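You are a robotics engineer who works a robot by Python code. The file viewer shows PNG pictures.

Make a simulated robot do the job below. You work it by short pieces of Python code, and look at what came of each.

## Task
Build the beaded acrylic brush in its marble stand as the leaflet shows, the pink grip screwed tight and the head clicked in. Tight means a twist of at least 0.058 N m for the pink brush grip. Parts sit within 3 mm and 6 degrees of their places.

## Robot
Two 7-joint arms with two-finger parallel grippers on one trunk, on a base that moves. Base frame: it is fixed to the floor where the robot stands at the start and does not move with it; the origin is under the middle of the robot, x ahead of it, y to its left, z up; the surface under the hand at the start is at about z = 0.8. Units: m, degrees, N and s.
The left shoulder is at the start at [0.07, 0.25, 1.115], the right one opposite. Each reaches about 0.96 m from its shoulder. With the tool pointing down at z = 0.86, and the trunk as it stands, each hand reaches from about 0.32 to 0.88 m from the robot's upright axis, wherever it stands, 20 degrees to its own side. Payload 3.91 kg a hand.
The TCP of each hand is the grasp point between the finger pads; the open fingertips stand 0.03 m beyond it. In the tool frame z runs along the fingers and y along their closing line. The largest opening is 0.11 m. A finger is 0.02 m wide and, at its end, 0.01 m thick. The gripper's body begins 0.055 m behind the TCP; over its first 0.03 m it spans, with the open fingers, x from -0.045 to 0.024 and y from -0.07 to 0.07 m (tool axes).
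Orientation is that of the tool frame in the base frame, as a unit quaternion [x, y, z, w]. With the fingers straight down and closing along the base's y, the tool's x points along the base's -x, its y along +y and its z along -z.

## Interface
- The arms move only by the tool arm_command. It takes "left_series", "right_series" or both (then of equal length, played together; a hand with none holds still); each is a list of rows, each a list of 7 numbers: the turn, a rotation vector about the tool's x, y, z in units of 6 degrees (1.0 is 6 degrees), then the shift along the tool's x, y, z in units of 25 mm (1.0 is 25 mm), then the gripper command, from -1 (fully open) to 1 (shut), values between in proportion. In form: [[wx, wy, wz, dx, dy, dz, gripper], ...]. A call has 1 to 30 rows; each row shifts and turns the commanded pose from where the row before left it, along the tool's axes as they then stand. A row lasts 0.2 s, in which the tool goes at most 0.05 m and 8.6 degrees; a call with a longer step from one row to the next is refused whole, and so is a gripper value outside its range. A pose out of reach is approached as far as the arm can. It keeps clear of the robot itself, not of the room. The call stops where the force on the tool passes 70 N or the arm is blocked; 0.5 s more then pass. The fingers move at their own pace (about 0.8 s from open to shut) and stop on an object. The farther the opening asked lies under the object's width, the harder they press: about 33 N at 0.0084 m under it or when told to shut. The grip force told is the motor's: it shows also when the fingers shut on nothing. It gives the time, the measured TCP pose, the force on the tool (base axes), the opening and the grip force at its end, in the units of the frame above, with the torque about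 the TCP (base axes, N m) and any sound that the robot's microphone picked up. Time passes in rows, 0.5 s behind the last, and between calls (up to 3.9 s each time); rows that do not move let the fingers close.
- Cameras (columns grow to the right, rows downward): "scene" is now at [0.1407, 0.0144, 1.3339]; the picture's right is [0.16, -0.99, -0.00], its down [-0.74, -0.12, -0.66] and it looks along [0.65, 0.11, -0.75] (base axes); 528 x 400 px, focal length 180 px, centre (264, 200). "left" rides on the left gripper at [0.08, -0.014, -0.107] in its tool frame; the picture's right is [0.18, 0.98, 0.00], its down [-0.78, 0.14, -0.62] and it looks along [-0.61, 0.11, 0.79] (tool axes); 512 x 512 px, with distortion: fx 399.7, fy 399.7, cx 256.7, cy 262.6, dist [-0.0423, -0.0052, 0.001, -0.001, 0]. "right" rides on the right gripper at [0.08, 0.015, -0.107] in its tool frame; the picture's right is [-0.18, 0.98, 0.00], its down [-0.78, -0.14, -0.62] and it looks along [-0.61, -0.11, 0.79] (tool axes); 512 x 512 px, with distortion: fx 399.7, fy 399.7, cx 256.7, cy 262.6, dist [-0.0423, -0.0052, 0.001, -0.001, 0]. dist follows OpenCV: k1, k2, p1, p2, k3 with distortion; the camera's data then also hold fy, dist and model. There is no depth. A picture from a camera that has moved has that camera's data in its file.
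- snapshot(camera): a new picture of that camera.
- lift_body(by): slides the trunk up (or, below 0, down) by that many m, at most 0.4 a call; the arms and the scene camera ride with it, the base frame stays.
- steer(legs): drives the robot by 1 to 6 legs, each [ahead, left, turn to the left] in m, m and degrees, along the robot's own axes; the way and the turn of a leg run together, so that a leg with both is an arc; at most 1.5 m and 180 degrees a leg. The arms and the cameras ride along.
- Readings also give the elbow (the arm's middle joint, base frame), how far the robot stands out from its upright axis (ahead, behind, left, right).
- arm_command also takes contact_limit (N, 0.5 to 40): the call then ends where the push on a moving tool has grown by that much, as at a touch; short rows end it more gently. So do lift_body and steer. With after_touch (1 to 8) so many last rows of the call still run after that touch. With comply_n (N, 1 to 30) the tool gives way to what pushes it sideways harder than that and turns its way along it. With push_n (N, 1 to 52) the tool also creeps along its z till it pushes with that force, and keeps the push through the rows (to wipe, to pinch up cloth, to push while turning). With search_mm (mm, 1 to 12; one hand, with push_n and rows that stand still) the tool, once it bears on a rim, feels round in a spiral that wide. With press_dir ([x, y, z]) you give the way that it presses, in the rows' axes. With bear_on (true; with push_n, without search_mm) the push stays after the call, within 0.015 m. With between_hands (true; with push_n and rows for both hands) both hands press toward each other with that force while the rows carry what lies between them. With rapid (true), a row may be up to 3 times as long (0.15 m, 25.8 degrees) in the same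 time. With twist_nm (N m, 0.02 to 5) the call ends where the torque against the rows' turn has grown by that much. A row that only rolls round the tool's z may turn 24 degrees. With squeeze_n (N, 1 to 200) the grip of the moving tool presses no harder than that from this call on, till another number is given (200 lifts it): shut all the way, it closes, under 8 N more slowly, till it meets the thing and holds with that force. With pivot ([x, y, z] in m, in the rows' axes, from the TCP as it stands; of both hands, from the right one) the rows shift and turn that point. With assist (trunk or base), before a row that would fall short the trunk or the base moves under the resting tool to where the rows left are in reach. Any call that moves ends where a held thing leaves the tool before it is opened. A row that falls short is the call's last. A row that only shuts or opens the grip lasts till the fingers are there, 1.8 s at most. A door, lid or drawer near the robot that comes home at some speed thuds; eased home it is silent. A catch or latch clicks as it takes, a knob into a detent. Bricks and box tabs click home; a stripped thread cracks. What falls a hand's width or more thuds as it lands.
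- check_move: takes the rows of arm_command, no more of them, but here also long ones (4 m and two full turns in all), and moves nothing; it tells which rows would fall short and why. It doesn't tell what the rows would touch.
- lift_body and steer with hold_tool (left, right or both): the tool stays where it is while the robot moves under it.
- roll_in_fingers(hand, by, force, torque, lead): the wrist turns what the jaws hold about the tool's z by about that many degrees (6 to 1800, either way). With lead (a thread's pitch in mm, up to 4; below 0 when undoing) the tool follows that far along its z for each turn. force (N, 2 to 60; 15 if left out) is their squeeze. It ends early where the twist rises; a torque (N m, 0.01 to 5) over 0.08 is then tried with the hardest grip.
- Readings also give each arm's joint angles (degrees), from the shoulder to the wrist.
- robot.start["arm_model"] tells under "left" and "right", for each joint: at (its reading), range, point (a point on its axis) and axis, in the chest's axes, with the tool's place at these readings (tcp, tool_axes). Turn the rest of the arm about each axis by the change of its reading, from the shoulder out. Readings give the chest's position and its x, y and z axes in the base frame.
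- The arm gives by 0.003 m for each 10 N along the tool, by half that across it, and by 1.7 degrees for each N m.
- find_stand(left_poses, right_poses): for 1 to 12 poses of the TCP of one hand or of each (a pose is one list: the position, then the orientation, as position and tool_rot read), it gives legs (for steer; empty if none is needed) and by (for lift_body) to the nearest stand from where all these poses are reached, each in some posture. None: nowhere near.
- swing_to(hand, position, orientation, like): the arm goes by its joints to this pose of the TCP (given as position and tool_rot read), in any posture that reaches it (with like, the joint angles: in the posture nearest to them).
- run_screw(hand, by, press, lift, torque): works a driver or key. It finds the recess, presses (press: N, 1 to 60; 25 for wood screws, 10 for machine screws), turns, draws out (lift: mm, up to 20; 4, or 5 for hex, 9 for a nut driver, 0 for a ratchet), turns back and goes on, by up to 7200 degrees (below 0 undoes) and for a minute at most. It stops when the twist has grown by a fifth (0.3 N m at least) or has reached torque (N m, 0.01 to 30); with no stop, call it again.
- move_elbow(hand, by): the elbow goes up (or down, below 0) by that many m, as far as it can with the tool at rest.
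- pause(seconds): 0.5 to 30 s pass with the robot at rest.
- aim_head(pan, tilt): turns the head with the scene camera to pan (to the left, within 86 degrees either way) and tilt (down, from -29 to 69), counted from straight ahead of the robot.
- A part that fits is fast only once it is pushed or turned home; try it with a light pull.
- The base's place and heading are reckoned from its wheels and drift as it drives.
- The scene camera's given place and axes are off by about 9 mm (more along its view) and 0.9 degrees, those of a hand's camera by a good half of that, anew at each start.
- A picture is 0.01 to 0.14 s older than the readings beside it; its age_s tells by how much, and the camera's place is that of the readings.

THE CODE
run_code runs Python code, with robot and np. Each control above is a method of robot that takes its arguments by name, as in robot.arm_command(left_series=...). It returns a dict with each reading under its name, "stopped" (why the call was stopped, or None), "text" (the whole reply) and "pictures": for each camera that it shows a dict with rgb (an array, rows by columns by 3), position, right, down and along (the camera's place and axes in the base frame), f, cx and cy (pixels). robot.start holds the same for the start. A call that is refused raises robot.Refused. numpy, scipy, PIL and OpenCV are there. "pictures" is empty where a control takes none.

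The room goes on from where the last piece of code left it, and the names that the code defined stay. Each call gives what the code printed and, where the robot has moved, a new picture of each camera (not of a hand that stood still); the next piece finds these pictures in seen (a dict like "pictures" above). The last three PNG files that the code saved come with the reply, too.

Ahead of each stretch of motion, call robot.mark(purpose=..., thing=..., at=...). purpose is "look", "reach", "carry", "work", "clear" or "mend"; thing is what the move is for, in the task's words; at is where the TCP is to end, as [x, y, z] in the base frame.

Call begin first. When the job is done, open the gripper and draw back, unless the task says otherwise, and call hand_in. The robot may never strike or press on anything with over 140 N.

Request:
begin()

```text
The code runs in /workdir/runs/start0.
clock: 0.0
left_position: [0.5225, 0.2901, 1.1015]
left_tool_rot: [0.0, 1.0, 0.0, -0.001]
left_wrist_force: [0.3, -0.2, 0.8]
left_moment: [0.01, 0.0, -0.01]
left_finger_gap: 0.1101
left_grip_force: 0.0
left_joint angles: [92.2, 53.5, -64.6, 108.2, 100.4, -115.2, 57.3]
left_elbow: [0.3231, 0.5615, 1.1321]
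right_position: [0.3956, -0.1541, 1.1213]
right_tool_rot: [0.0, 1.0, 0.001, -0.001]
right_wrist_force: [-0.3, 0.5, 0.8]
right_moment: [-0.01, 0.01, -0.02]
right_finger_gap: 0.1099
right_grip_force: 0.0
right_joint angles: [94.1, 38.8, -58.3, 125.7, -65.8, 115.1, -86.8]
right_elbow: [0.3892, -0.488, 1.1482]
trunk travel left (down, up): [-0.55, 0.39]
robot x, y, heading: [-0.0004, -0.0026, -0.2]
stands out: [0.579, 0.29, 0.644, 0.569]
chest position: [0.0043, 0.0007, 1.1155]
chest axes: [[1.0, 0.0, -0.0036], [0.0, 1.0, -0.0005], [0.0036, 0.0005, 1.0]]
head pan, tilt: [9.2, 48.4]
at 0 s; pictures: scene, right, left
```

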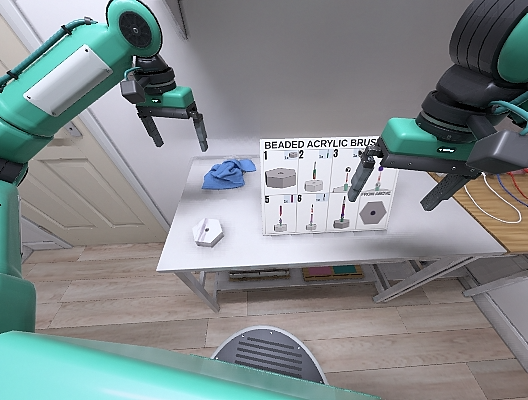

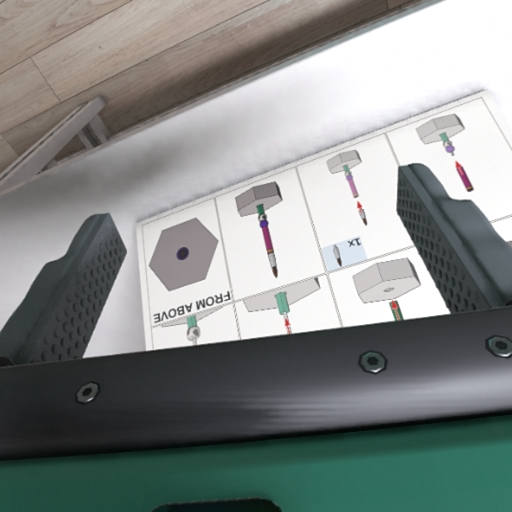

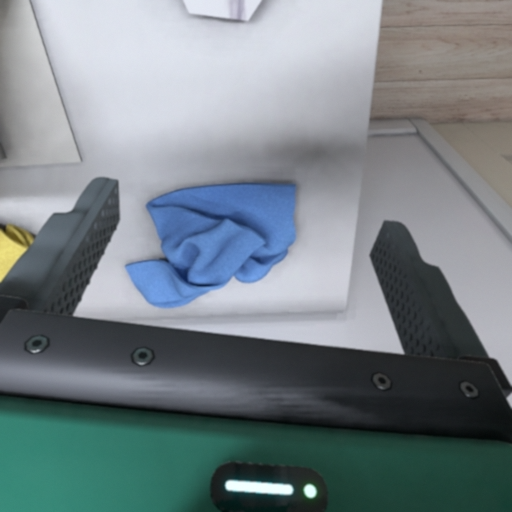

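```python
from PIL import Image
import cv2
S=robot.start
print(S.keys())
print(S['text'])
for k,p in S['pictures'].items():
    print(k,{a:(b if a!='rgb' else b.shape) for a,b in p.items()})
def save(rgb,name,box=None,s=3):
    im=Image.fromarray(np.asarray(rgb).astype(np.uint8))
    if box: im=im.crop(box)
    im=im.resize((int(im.width*s),int(im.height*s)),Image.LANCZOS)
    im.save(name)
save(S['pictures']['scene']['rgb'],'a.png',(140,110,528,320),4)
save(S['pictures']['scene']['rgb'],'b.png',(250,130,410,245),8)
save(S['pictures']['right']['rgb'][::-1,::-1],'c.png',(0,150,400,440),3)
print(S['arm_model'])
```

```text
dict_keys(['stopped', 'text', 'clock', 'left_position', 'left_tool_rot', 'left_wrist_force', 'left_moment', 'left_finger_gap', 'left_grip_force', 'left_joint angles', 'left_elbow', 'right_position', 'right_tool_rot', 'right_wrist_force', 'right_moment', 'right_finger_gap', 'right_grip_force', 'right_joint angles', 'right_elbow', 'trunk travel left (down, up)', 'robot x, y, heading', 'stands out', 'chest position', 'chest axes', 'head pan, tilt', 'pictures', 'arm_model'])
clock: 0.0
left_position: [0.5225, 0.2901, 1.1015]
left_tool_rot: [0.0, 1.0, 0.0, -0.001]
left_wrist_force: [0.3, -0.2, 0.8]
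left_moment: [0.01, 0.0, -0.01]
left_finger_gap: 0.1101
left_grip_force: 0.0
left_joint angles: [92.2, 53.5, -64.6, 108.2, 100.4, -115.2, 57.3]
left_elbow: [0.3231, 0.5615, 1.1321]
right_position: [0.3956, -0.1541, 1.1213]
right_tool_rot: [0.0, 1.0, 0.001, -0.001]
right_wrist_force: [-0.3, 0.5, 0.8]
right_moment: [-0.01, 0.01, -0.02]
right_finger_gap: 0.1099
right_grip_force: 0.0
right_joint angles: [94.1, 38.8, -58.3, 125.7, -65.8, 115.1, -86.8]
right_elbow: [0.3892, -0.488, 1.1482]
trunk travel left (down, up): [-0.55, 0.39]
robot x, y, heading: [-0.0004, -0.0026, -0.2]
stands out: [0.579, 0.29, 0.644, 0.569]
chest position: [0.0043, 0.0007, 1.1155]
chest axes: [[1.0, 0.0, -0.0036], [0.0, 1.0, -0.0005], [0.0036, 0.0005, 1.0]]
head pan, tilt: [9.2, 48.4]
scene {'position': array([0.1407, 0.0144, 1.3339]), 'right': array([ 1.592e-01, -9.872e-01, -1.000e-04]), 'down': array([-0.7407, -0.1193, -0.6612]), 'along': array([ 0.6527,  0.1053, -0.7502]), 'f': 179.5, 'cx': 264.0, 'cy': 200.0, 'age_s': 0.052, 'rgb': (400, 528, 3)}
right {'position': array([ 0.3143, -0.14  ,  1.2288]), 'right': array([ 0.1774,  0.9842, -0.0013]), 'down': array([ 0.7768, -0.1392,  0.6141]), 'along': array([ 0.6042, -0.1099, -0.7891]), 'f': 399.7, 'cx': 256.7, 'cy': 262.6, 'fy': 399.7, 'dist': array([-0.0423, -0.0052,  0.001 , -0.001 ,  0.    ]), 'model': 'radial', 'age_s': 0.034, 'rgb': (512, 512, 3)}
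left {'position': array([0.4432, 0.277 , 1.2092]), 'right': array([-1.785e-01,  9.839e-01,  1.000e-04]), 'down': array([0.7765, 0.1408, 0.6142]), 'along': array([ 0.6043,  0.1097, -0.7892]), 'f': 399.7, 'cx': 256.7, 'cy': 262.6, 'fy': 399.7, 'dist': array([-0.0423, -0.0052,  0.001 , -0.001 ,  0.    ]), 'model': 'radial', 'age_s': 0.025, 'rgb': (512, 512, 3)}
{'left': {'at': [92.22, 53.46, -64.56, 108.2, 100.36, -115.21, 57.34], 'range': [[-66.0, 170.0], [-23.0, 147.0], [-147.0, 147.0], [2.0, 144.0], [-164.0, 164.0], [-115.0, 115.0], [-172.0, 172.0]], 'point': [[0.0659, 0.1739, 0.0007], [0.0659, 0.2495, 0.0007], [0.1373, 0.3459, 0.0038], [0.318, 0.5601, 0.0201], [0.3912, 0.4818, 0.0742], [0.5134, 0.2901, 0.1821], [0.5137, 0.2901, 0.1271]], 'axis': [[0.0, -1.0, -0.0005], [-0.0424, -0.0004, 0.9991], [-0.5948, -0.8034, -0.0256], [0.3831, -0.2553, -0.8877], [-0.4855, 0.7619, -0.4287], [-0.8419, -0.5396, -0.0056], [-0.0063, -0.0005, 1.0]], 'slides': [False, False, False, False, False, False, False], 'tcp': [0.5146, 0.2902, -0.0079], 'tool_axes': [[-1.0, 0.0001, -0.0063], [0.0001, 1.0, 0.0005], [0.0063, 0.0005, -1.0]]}, 'right': {'at': [94.15, 38.82, -58.33, 125.66, -65.81, 115.1, -86.8], 'range': [[-66.0, 170.0], [-23.0, 147.0], [-147.0, 147.0], [2.0, 144.0], [-164.0, 164.0], [-115.0, 115.0], [-172.0, 172.0]], 'point': [[0.0659, -0.1749, 0.0005], [0.0659, -0.2505, 0.0005], [0.1592, -0.3257, 0.0075], [0.3865, -0.488, 0.0353], [0.3986, -0.3834, 0.0931], [0.3852, -0.156, 0.1998], [0.3856, -0.1559, 0.1448]], 'axis': [[0.0, -1.0, -0.0005], [0.076, 0.0004, -0.9971], [0.7769, -0.6269, 0.0589], [-0.3928, -0.4094, 0.8235], [-0.0531, 0.904, 0.4241], [-0.9984, -0.0557, -0.0063], [0.0063, 0.0002, -1.0]], 'slides': [False, False, False, False, False, False, False], 'tcp': [0.3864, -0.1559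, 0.0098], 'tool_axes': [[-1.0, 0.0001, -0.0063], [0.0001, 1.0, 0.0002], [0.0063, 0.0002, -1.0]]}}
at 0 s; pictures: a.png, b.png, c.png
```

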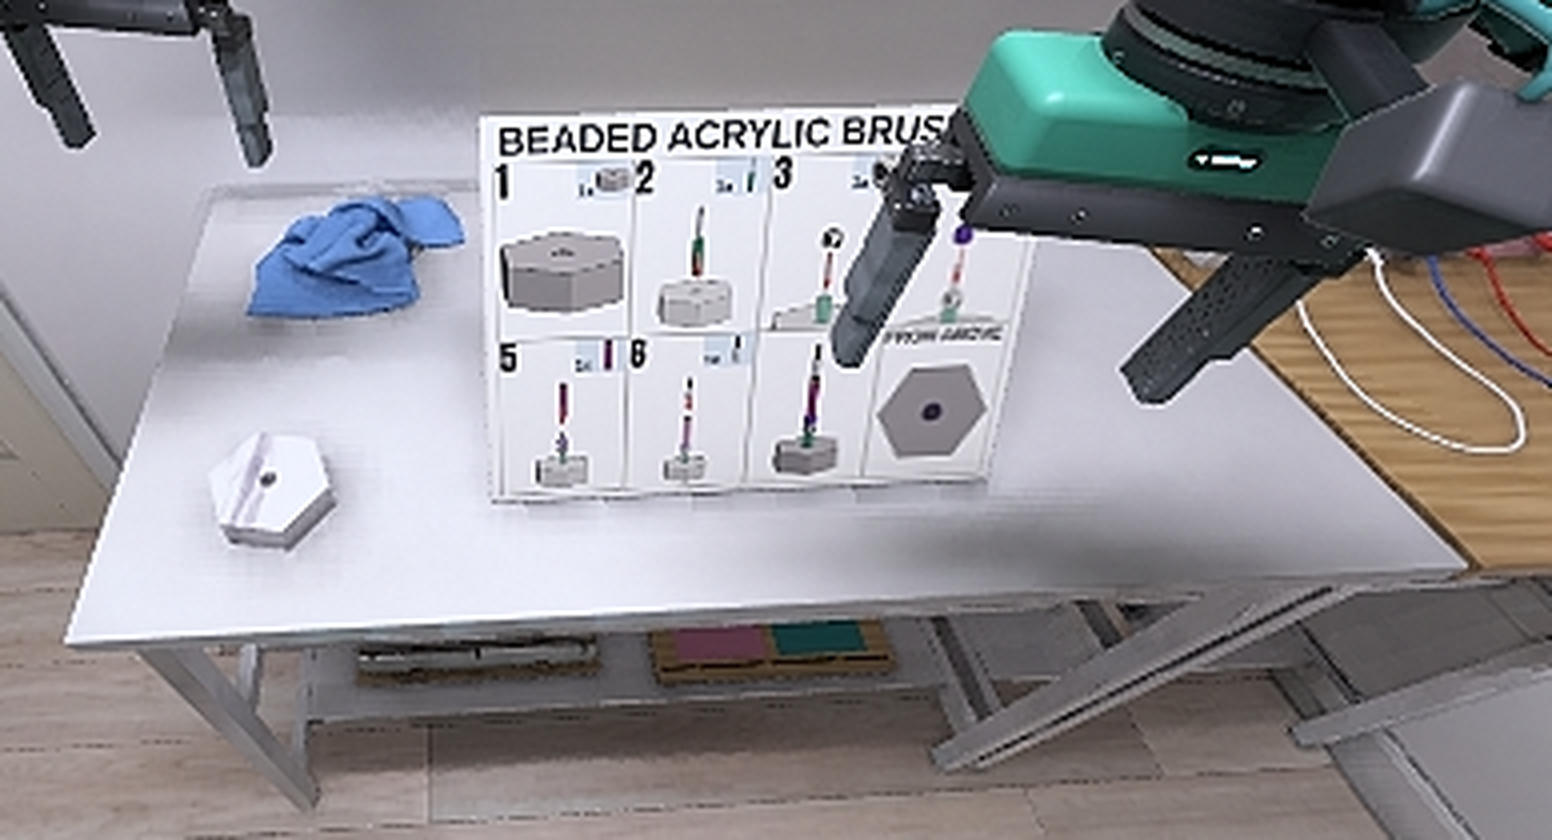

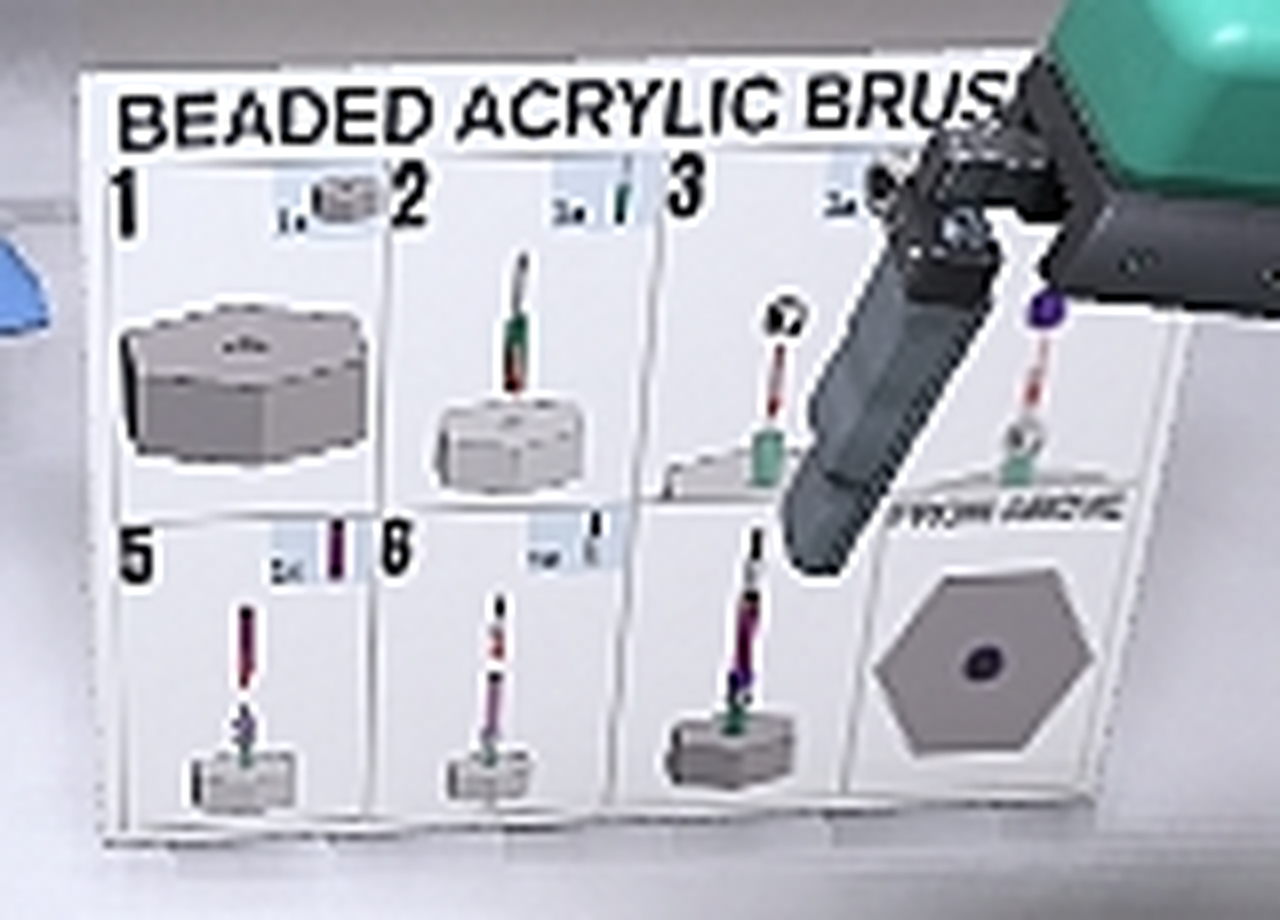

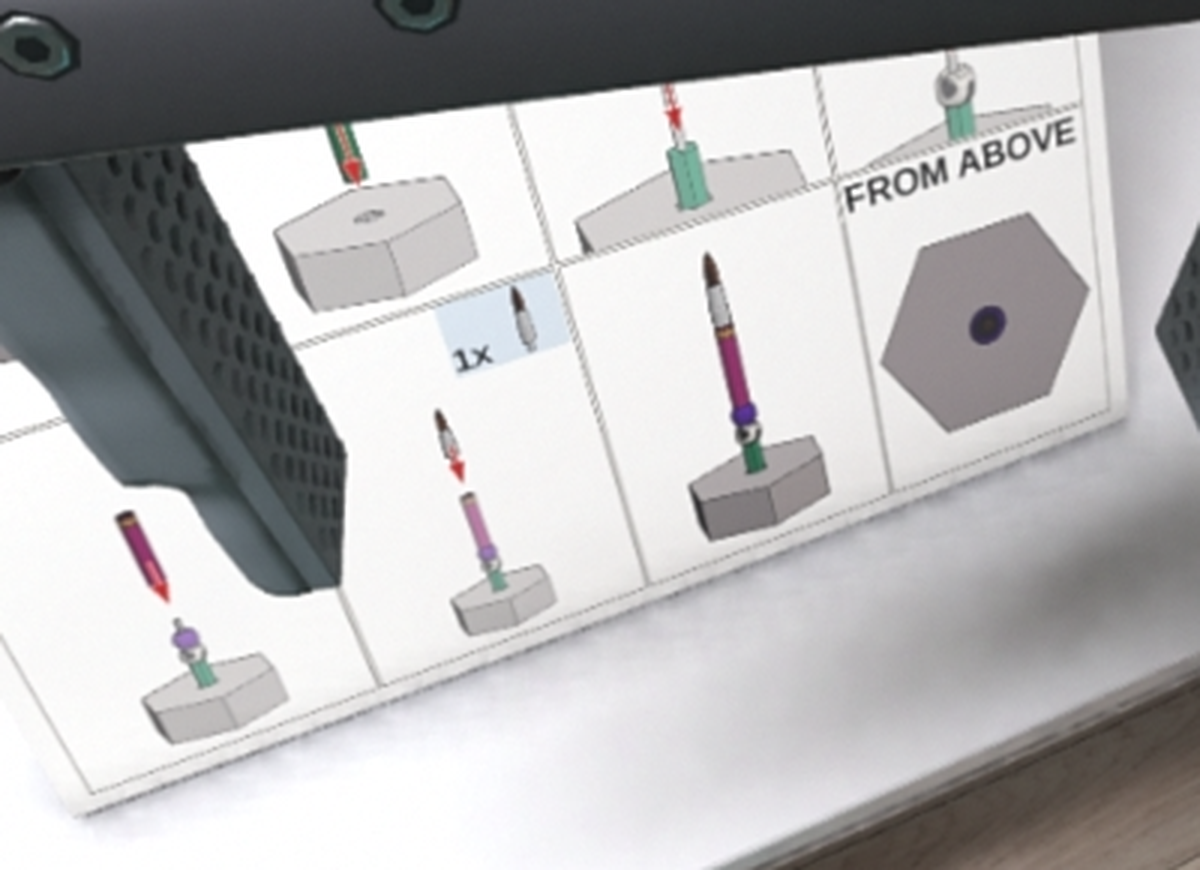

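```python
save(S['pictures']['scene']['rgb'],'a.png',None,3)
save(S['pictures']['left']['rgb'][::-1,::-1],'b.png',None,2)
save(S['pictures']['scene']['rgb'],'c.png',(200,250,400,300),7)
```

```text
at 0 s; pictures: a.png, b.png, c.png
```

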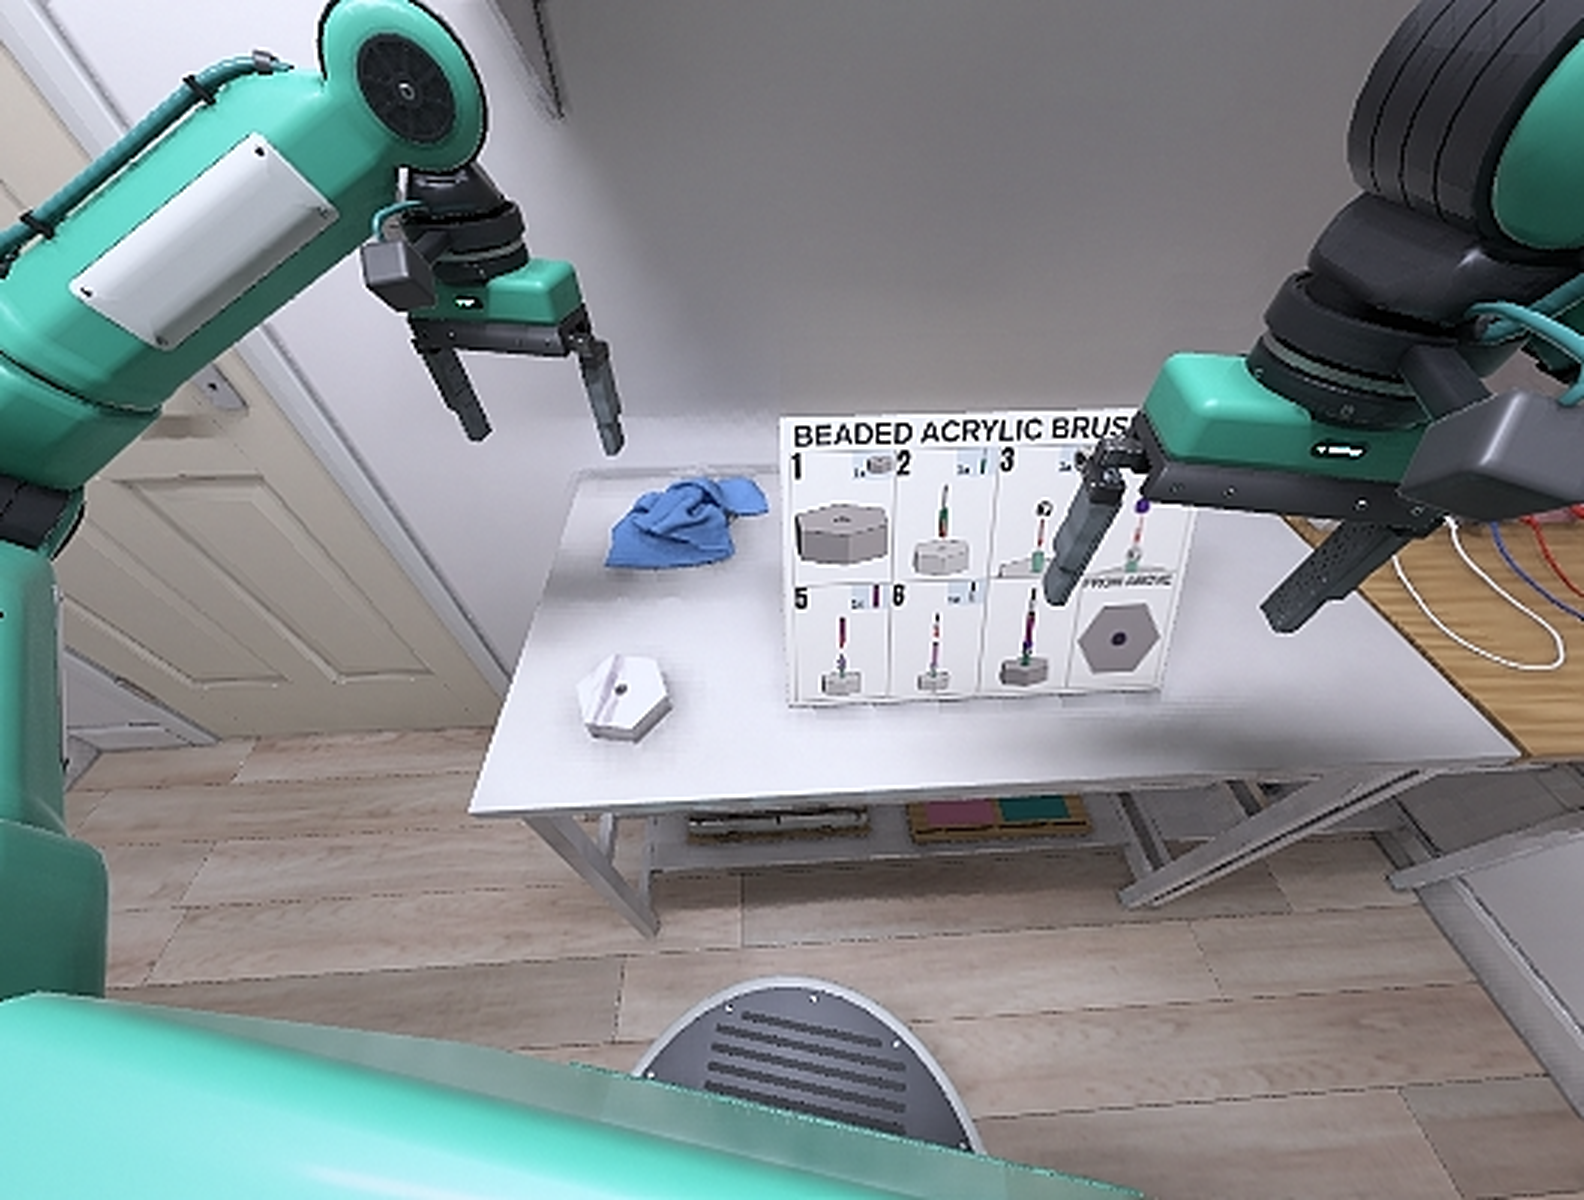

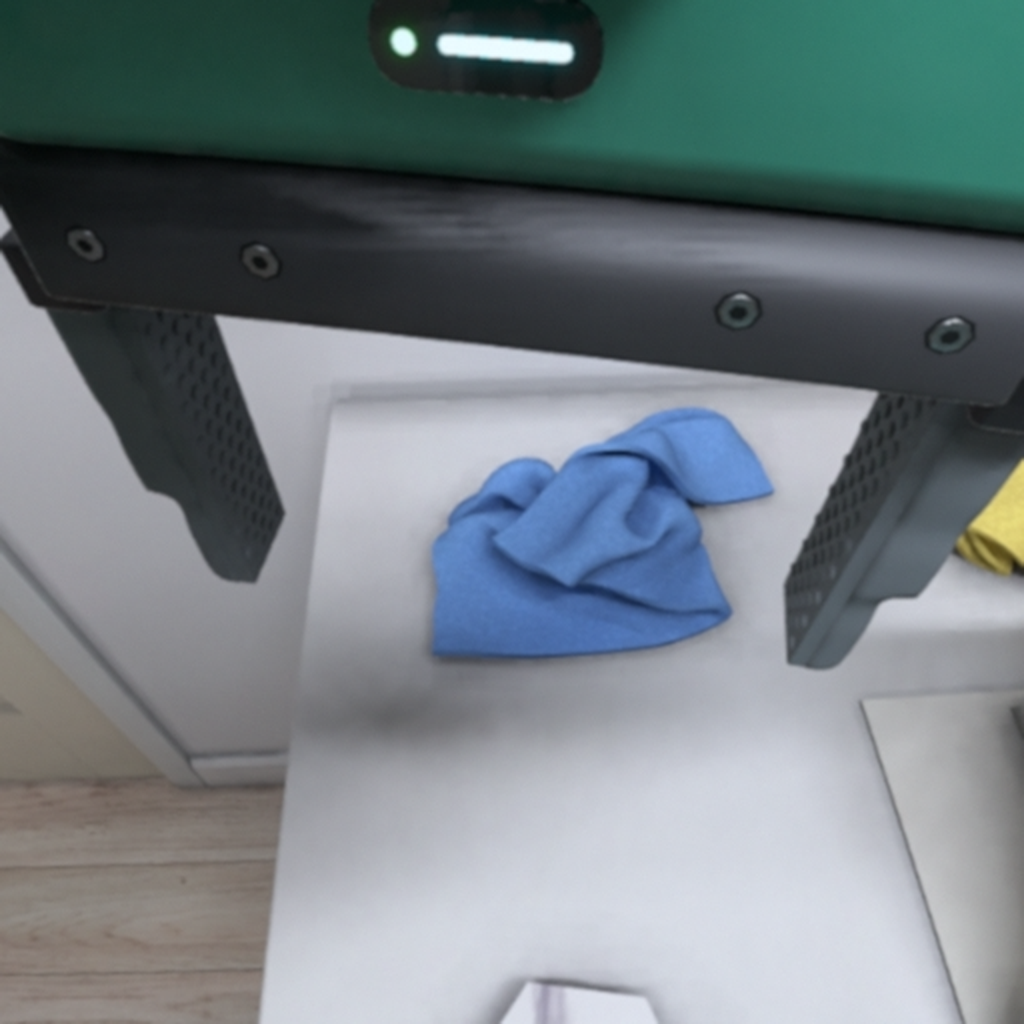

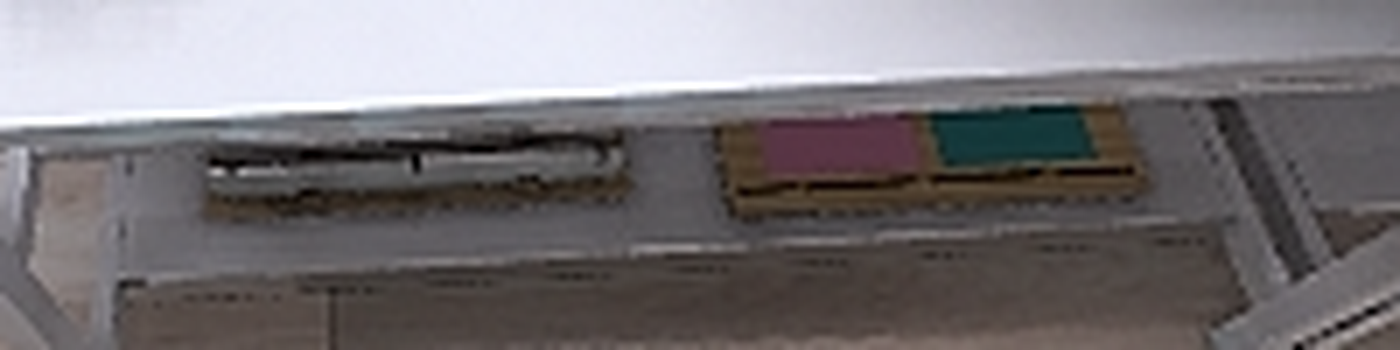

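```python
robot.mark(purpose="look",thing="brush parts",at=S['right_position'])
r=robot.aim_head(pan=-60,tilt=35)
print(r['text'])
p=r['pictures'].get('scene') or robot.snapshot(camera='scene')['pictures']['scene']
save(p['rgb'],'a.png',None,3)
P_right=p
```

```text
clock: 1.8
left_position: [0.5227, 0.2905, 1.1015]
left_tool_rot: [0.0, 1.0, 0.0, -0.001]
left_wrist_force: [-0.4, -0.8, -0.3]
left_moment: [0.01, 0.02, 0.0]
left_finger_gap: 0.1101
left_grip_force: 0.1
left_joint angles: [92.2, 53.5, -64.6, 108.1, 100.4, -115.2, 57.3]
left_elbow: [0.3231, 0.5615, 1.1321]
right_position: [0.3959, -0.1538, 1.1216]
right_tool_rot: [0.0, 1.0, 0.0, -0.001]
right_wrist_force: [0.1, -0.1, 0.1]
right_moment: [-0.02, 0.01, 0.05]
right_finger_gap: 0.1099
right_grip_force: 0.0
right_joint angles: [94.2, 38.7, -58.4, 125.6, -65.8, 115.1, -86.8]
right_elbow: [0.3892, -0.488, 1.1482]
trunk travel left (down, up): [-0.55, 0.39]
robot x, y, heading: [-0.0004, -0.0026, -0.2]
stands out: [0.579, 0.29, 0.644, 0.569]
chest position: [0.0043, 0.0007, 1.1155]
chest axes: [[1.0, 0.0, -0.0036], [0.0, 1.0, -0.0004], [0.0036, 0.0004, 1.0]]
head pan, tilt: [-60.1, 34.9]
at 2 s; pictures: scene, a.png
```

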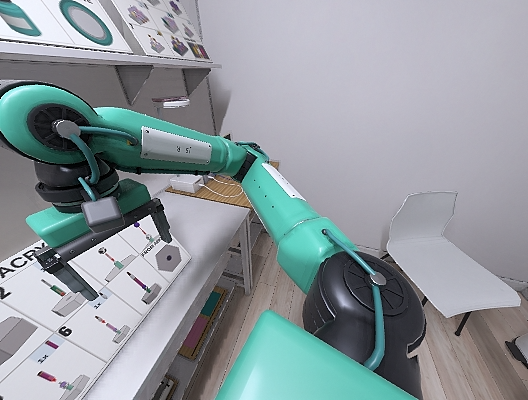

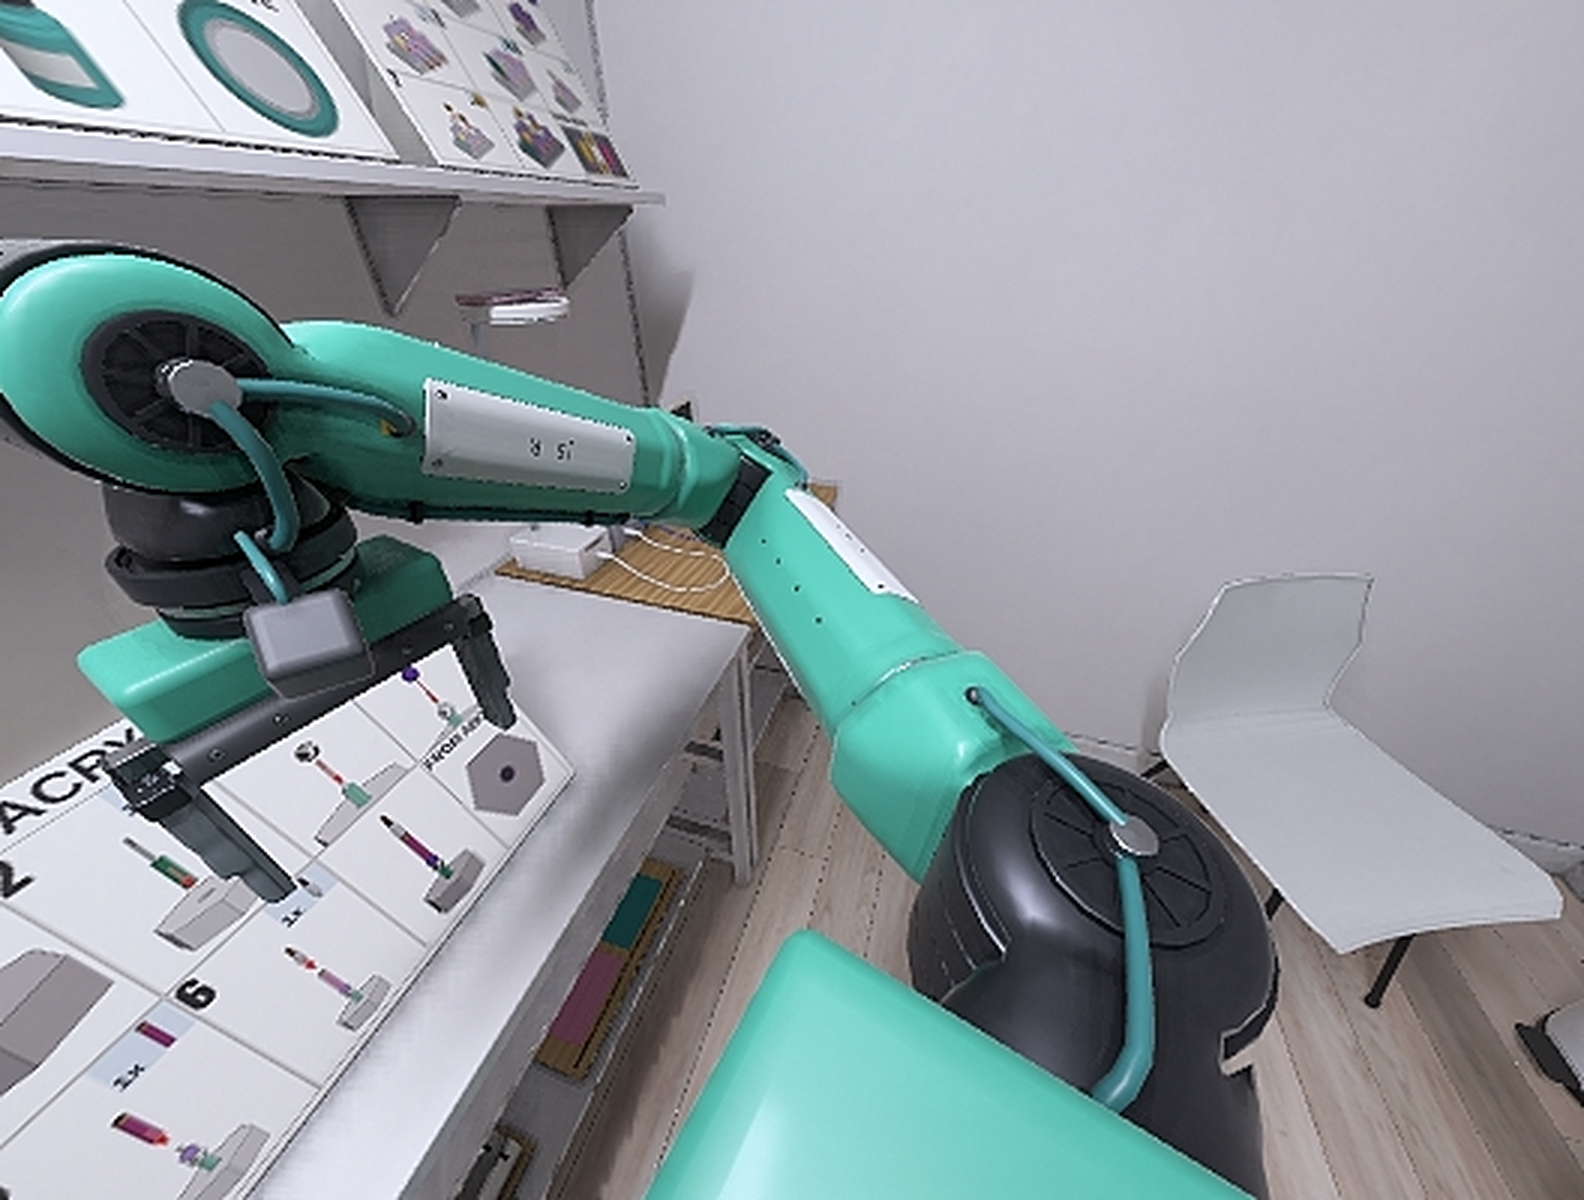

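```python
robot.mark(purpose="look",thing="brush parts",at=S['right_position'])
r=robot.aim_head(pan=0,tilt=8)
p=robot.snapshot(camera='scene')['pictures']['scene']
save(p['rgb'],'a.png',None,3)
P_up=p
```

```text
at 4 s; pictures: scene, a.png
```

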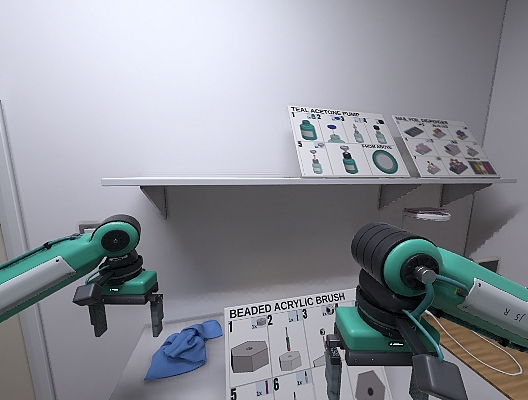

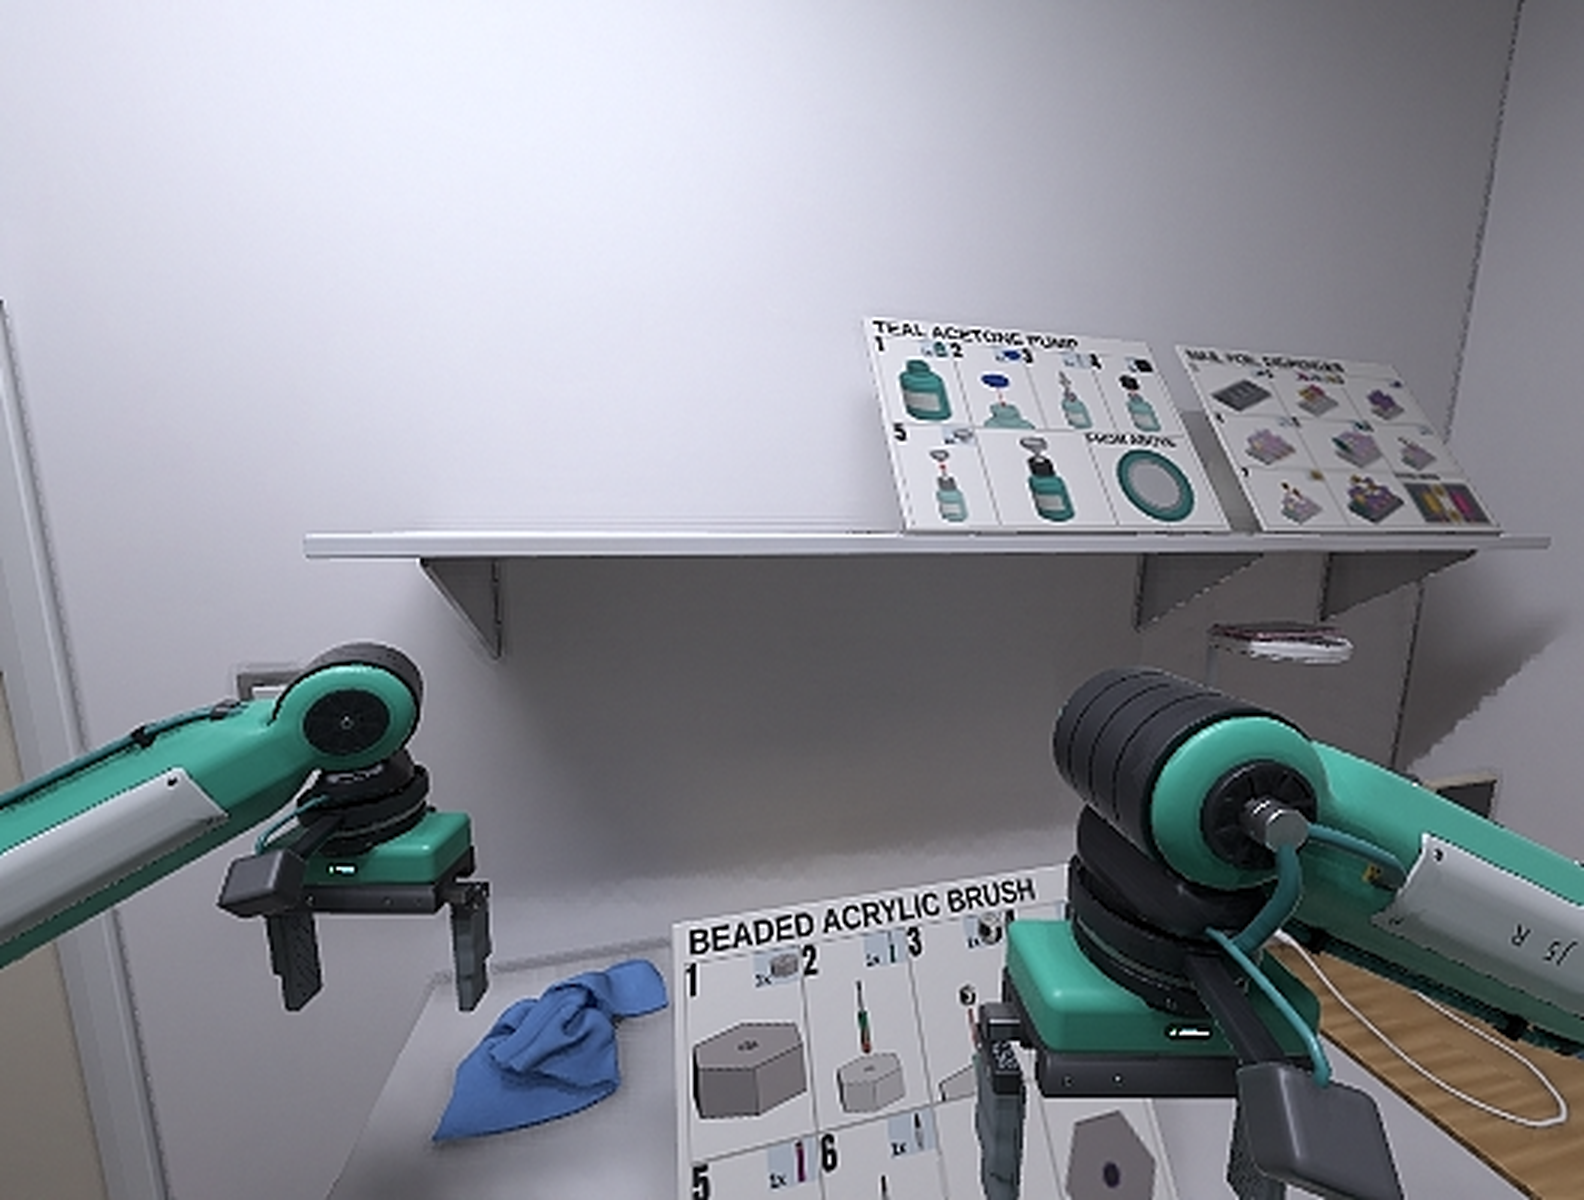

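```python
robot.mark(purpose="look",thing="brush parts",at=S['right_position'])
r=robot.aim_head(pan=80,tilt=25)
p=robot.snapshot(camera='scene')['pictures']['scene']
save(p['rgb'],'a.png',None,3)
P_left=p
```

```text
at 5 s; pictures: scene, a.png
```

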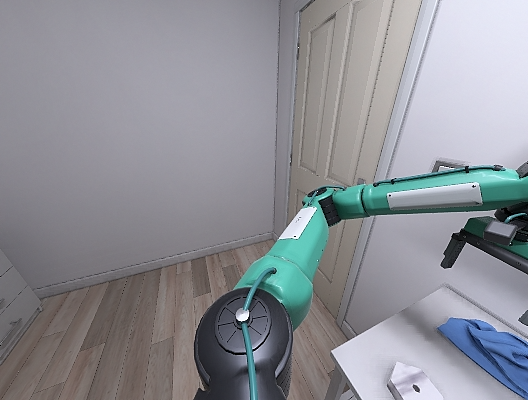

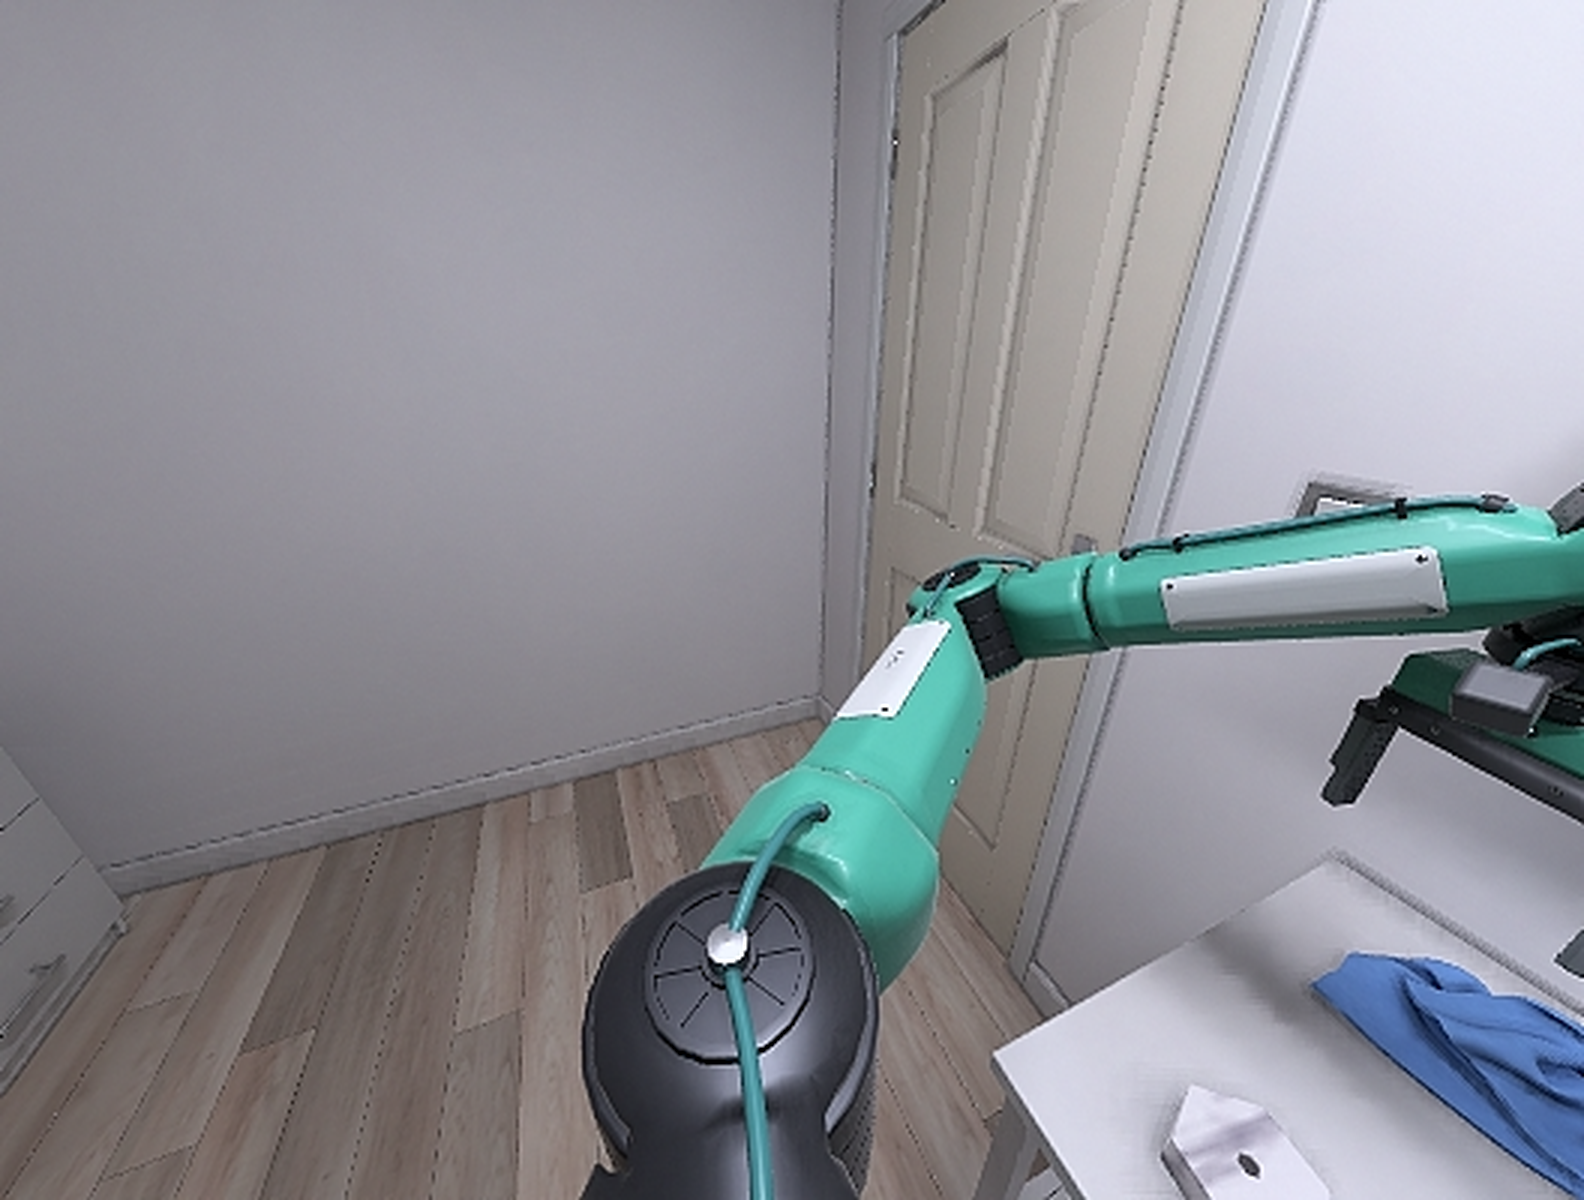

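```python
def ray(p,u,v):
    f=p['f']; fy=p.get('fy',f)
    if 'dist' in p:
        K=np.array([[f,0,p['cx']],[0,fy,p['cy']],[0,0,1]])
        x,y=cv2.undistortPoints(np.array([[[u,v]]],float),K,np.array(p['dist']))[0,0]
    else:
        x,y=(u-p['cx'])/f,(v-p['cy'])/fy
    d=np.array(p['right'])*x+np.array(p['down'])*y+np.array(p['along'])
    return np.array(p['position']),d/np.linalg.norm(d)
def onz(p,u,v,z):
    o,d=ray(p,u,v); return o+d*(z-o[2])/d[2]
def proj(p,X):
    X=np.atleast_2d(X)-np.array(p['position'])
    c=np.stack([X@p['right'],X@p['down'],X@p['along']],1)
    x=c[:,0]/c[:,2]; y=c[:,1]/c[:,2]
    if 'dist' in p:
        k1,k2,p1,p2,k3=p['dist']; r2=x*x+y*y
        s=1+k1*r2+k2*r2*r2+k3*r2**3
        x,y=x*s+2*p1*x*y+p2*(r2+2*x*x), y*s+p1*(r2+2*y*y)+2*p2*x*y
    return np.stack([x*p['f']+p['cx'],y*p.get('fy',p['f'])+p['cy']],1)
def tri(rays):
    A=np.zeros((3,3));b=np.zeros(3)
    for o,d in rays:
        M=np.eye(3)-np.outer(d,d);A+=M;b+=M@o
    X=np.linalg.solve(A,b)
    return X,[np.linalg.norm(np.cross(X-o,d)) for o,d in rays]
np.set_printoptions(precision=4,suppress=True)
p0=S['pictures']['scene']
for n,(u,v) in dict(FL=(156.5,270),BL=(193,157),FR=(507,252),leafBL=(263,235),leafBR=(387,230),stand=(207,230),cloth=(225,175)).items():
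    print(n,onz(p0,u,v,0.8))
print(tri([ray(p0,260.5,139),ray(P_up,224,307.5)]))
pl=S['pictures']['left']
print(tri([ray(p0,193,157),ray(pl,347,313)]))
print(tri([ray(p0,202.5,189),ray(pl,296,183)]))
print('yellow',onz(pl,10,240,0.8),'leaf base corner',onz(pl,81,162,0.8))
save(P_right['rgb'],'a.png',(130,150,300,400),5)
```

```text
FL [0.2829 0.3587 0.8   ]
BL [0.8328 0.4875 0.8   ]
FR [ 0.5112 -0.7031  0.8   ]
leafBL [0.4488 0.0676 0.8   ]
leafBR [ 0.5364 -0.3522  0.8   ]
stand [0.4374 0.2618 0.8   ]
cloth [0.7259 0.2873 0.8   ]
(array([0.5094, 0.084 , 1.1195]), [np.float64(0.0021861882231811527), np.float64(0.002186188223181079)])
(array([0.8027, 0.4671, 0.8231]), [np.float64(0.0002290809609469568), np.float64(0.00022908096094715477)])
(array([0.6423, 0.3623, 0.7837]), [np.float64(0.0029621938694842746), np.float64(0.0029621938694841567)])
yellow [0.7762 0.0213 0.8   ] leaf base corner [0.6534 0.1198 0.8   ]
at 5 s; pictures: a.png
```

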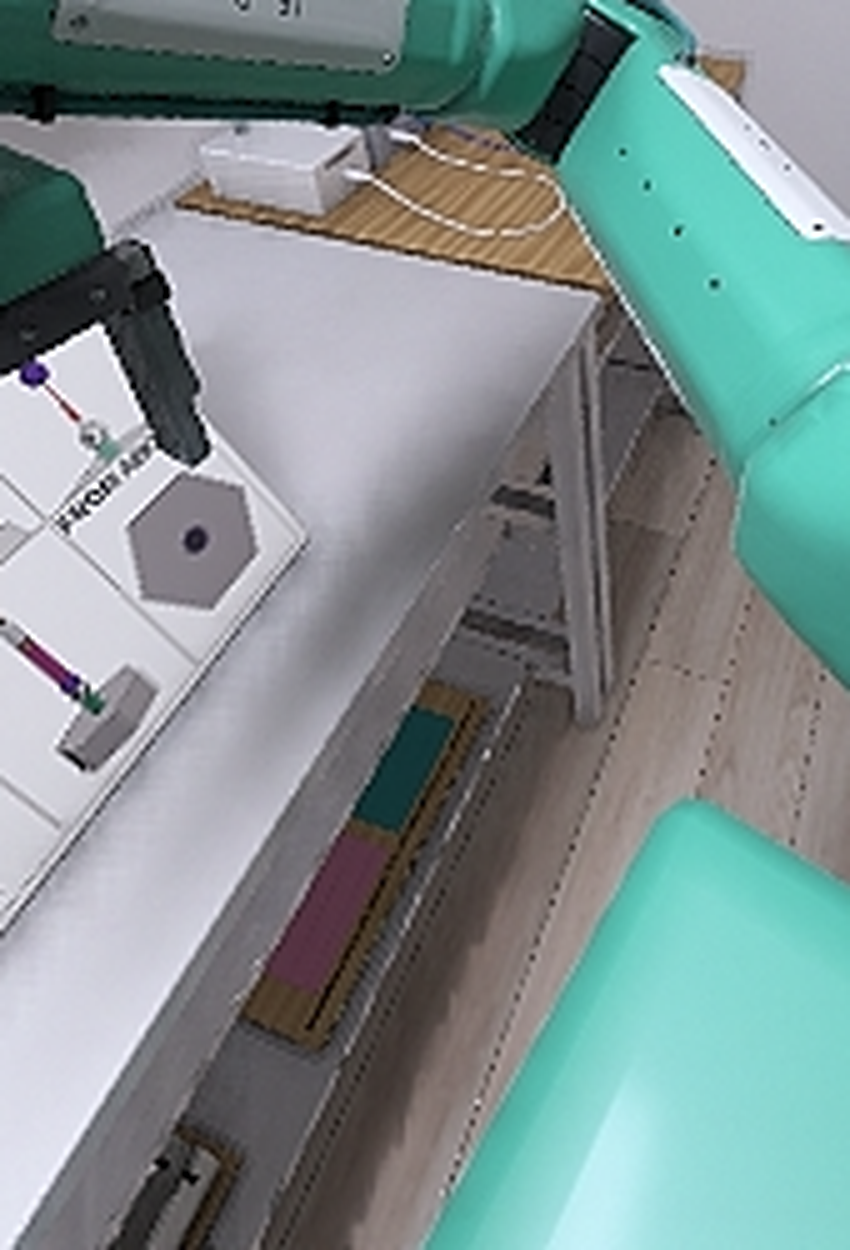

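```python
robot.mark(purpose="look",thing="brush parts",at=S['right_position'])
r=robot.aim_head(pan=-85,tilt=20)
p=robot.snapshot(camera='scene')['pictures']['scene']
save(p['rgb'],'a.png',None,3)
P_r2=p
print(tri([ray(P_up,165,219),ray(p0,187,39)]))
print(tri([ray(P_up,380,210),ray(P_right,130,104)]))
print(tri([ray(P_up,516,180),ray(P_right,221,66)]))
for d in (0.65,0.7,0.75):
    o,dd=ray(P_up,102,182); n=np.array([.978,.21,0]); print(o+dd*(d-n@o)/(n@dd))
    o,dd=ray(P_up,516,180);  print(o+dd*(d-n@o)/(n@dd))
```

```text
(array([0.7101, 0.3076, 1.2633]), [np.float64(0.0032042659518088322), np.float64(0.00320426595180867)])
(array([ 0.8477, -0.4547,  1.2681]), [np.float64(0.0033249509519911393), np.float64(0.003324950951991017)])
(array([ 0.7821, -0.8697,  1.3852]), [np.float64(0.0011571117556786303), np.float64(0.0011571117556787786)])
[0.5831 0.3799 1.3855]
[ 0.8808 -1.0068  1.3809]
[0.6259 0.4183 1.3836]
[ 0.9539 -1.1089  1.3785]
[0.6688 0.4568 1.3817]
[ 1.0269 -1.2111  1.3762]
at 8 s; pictures: scene, a.png
```

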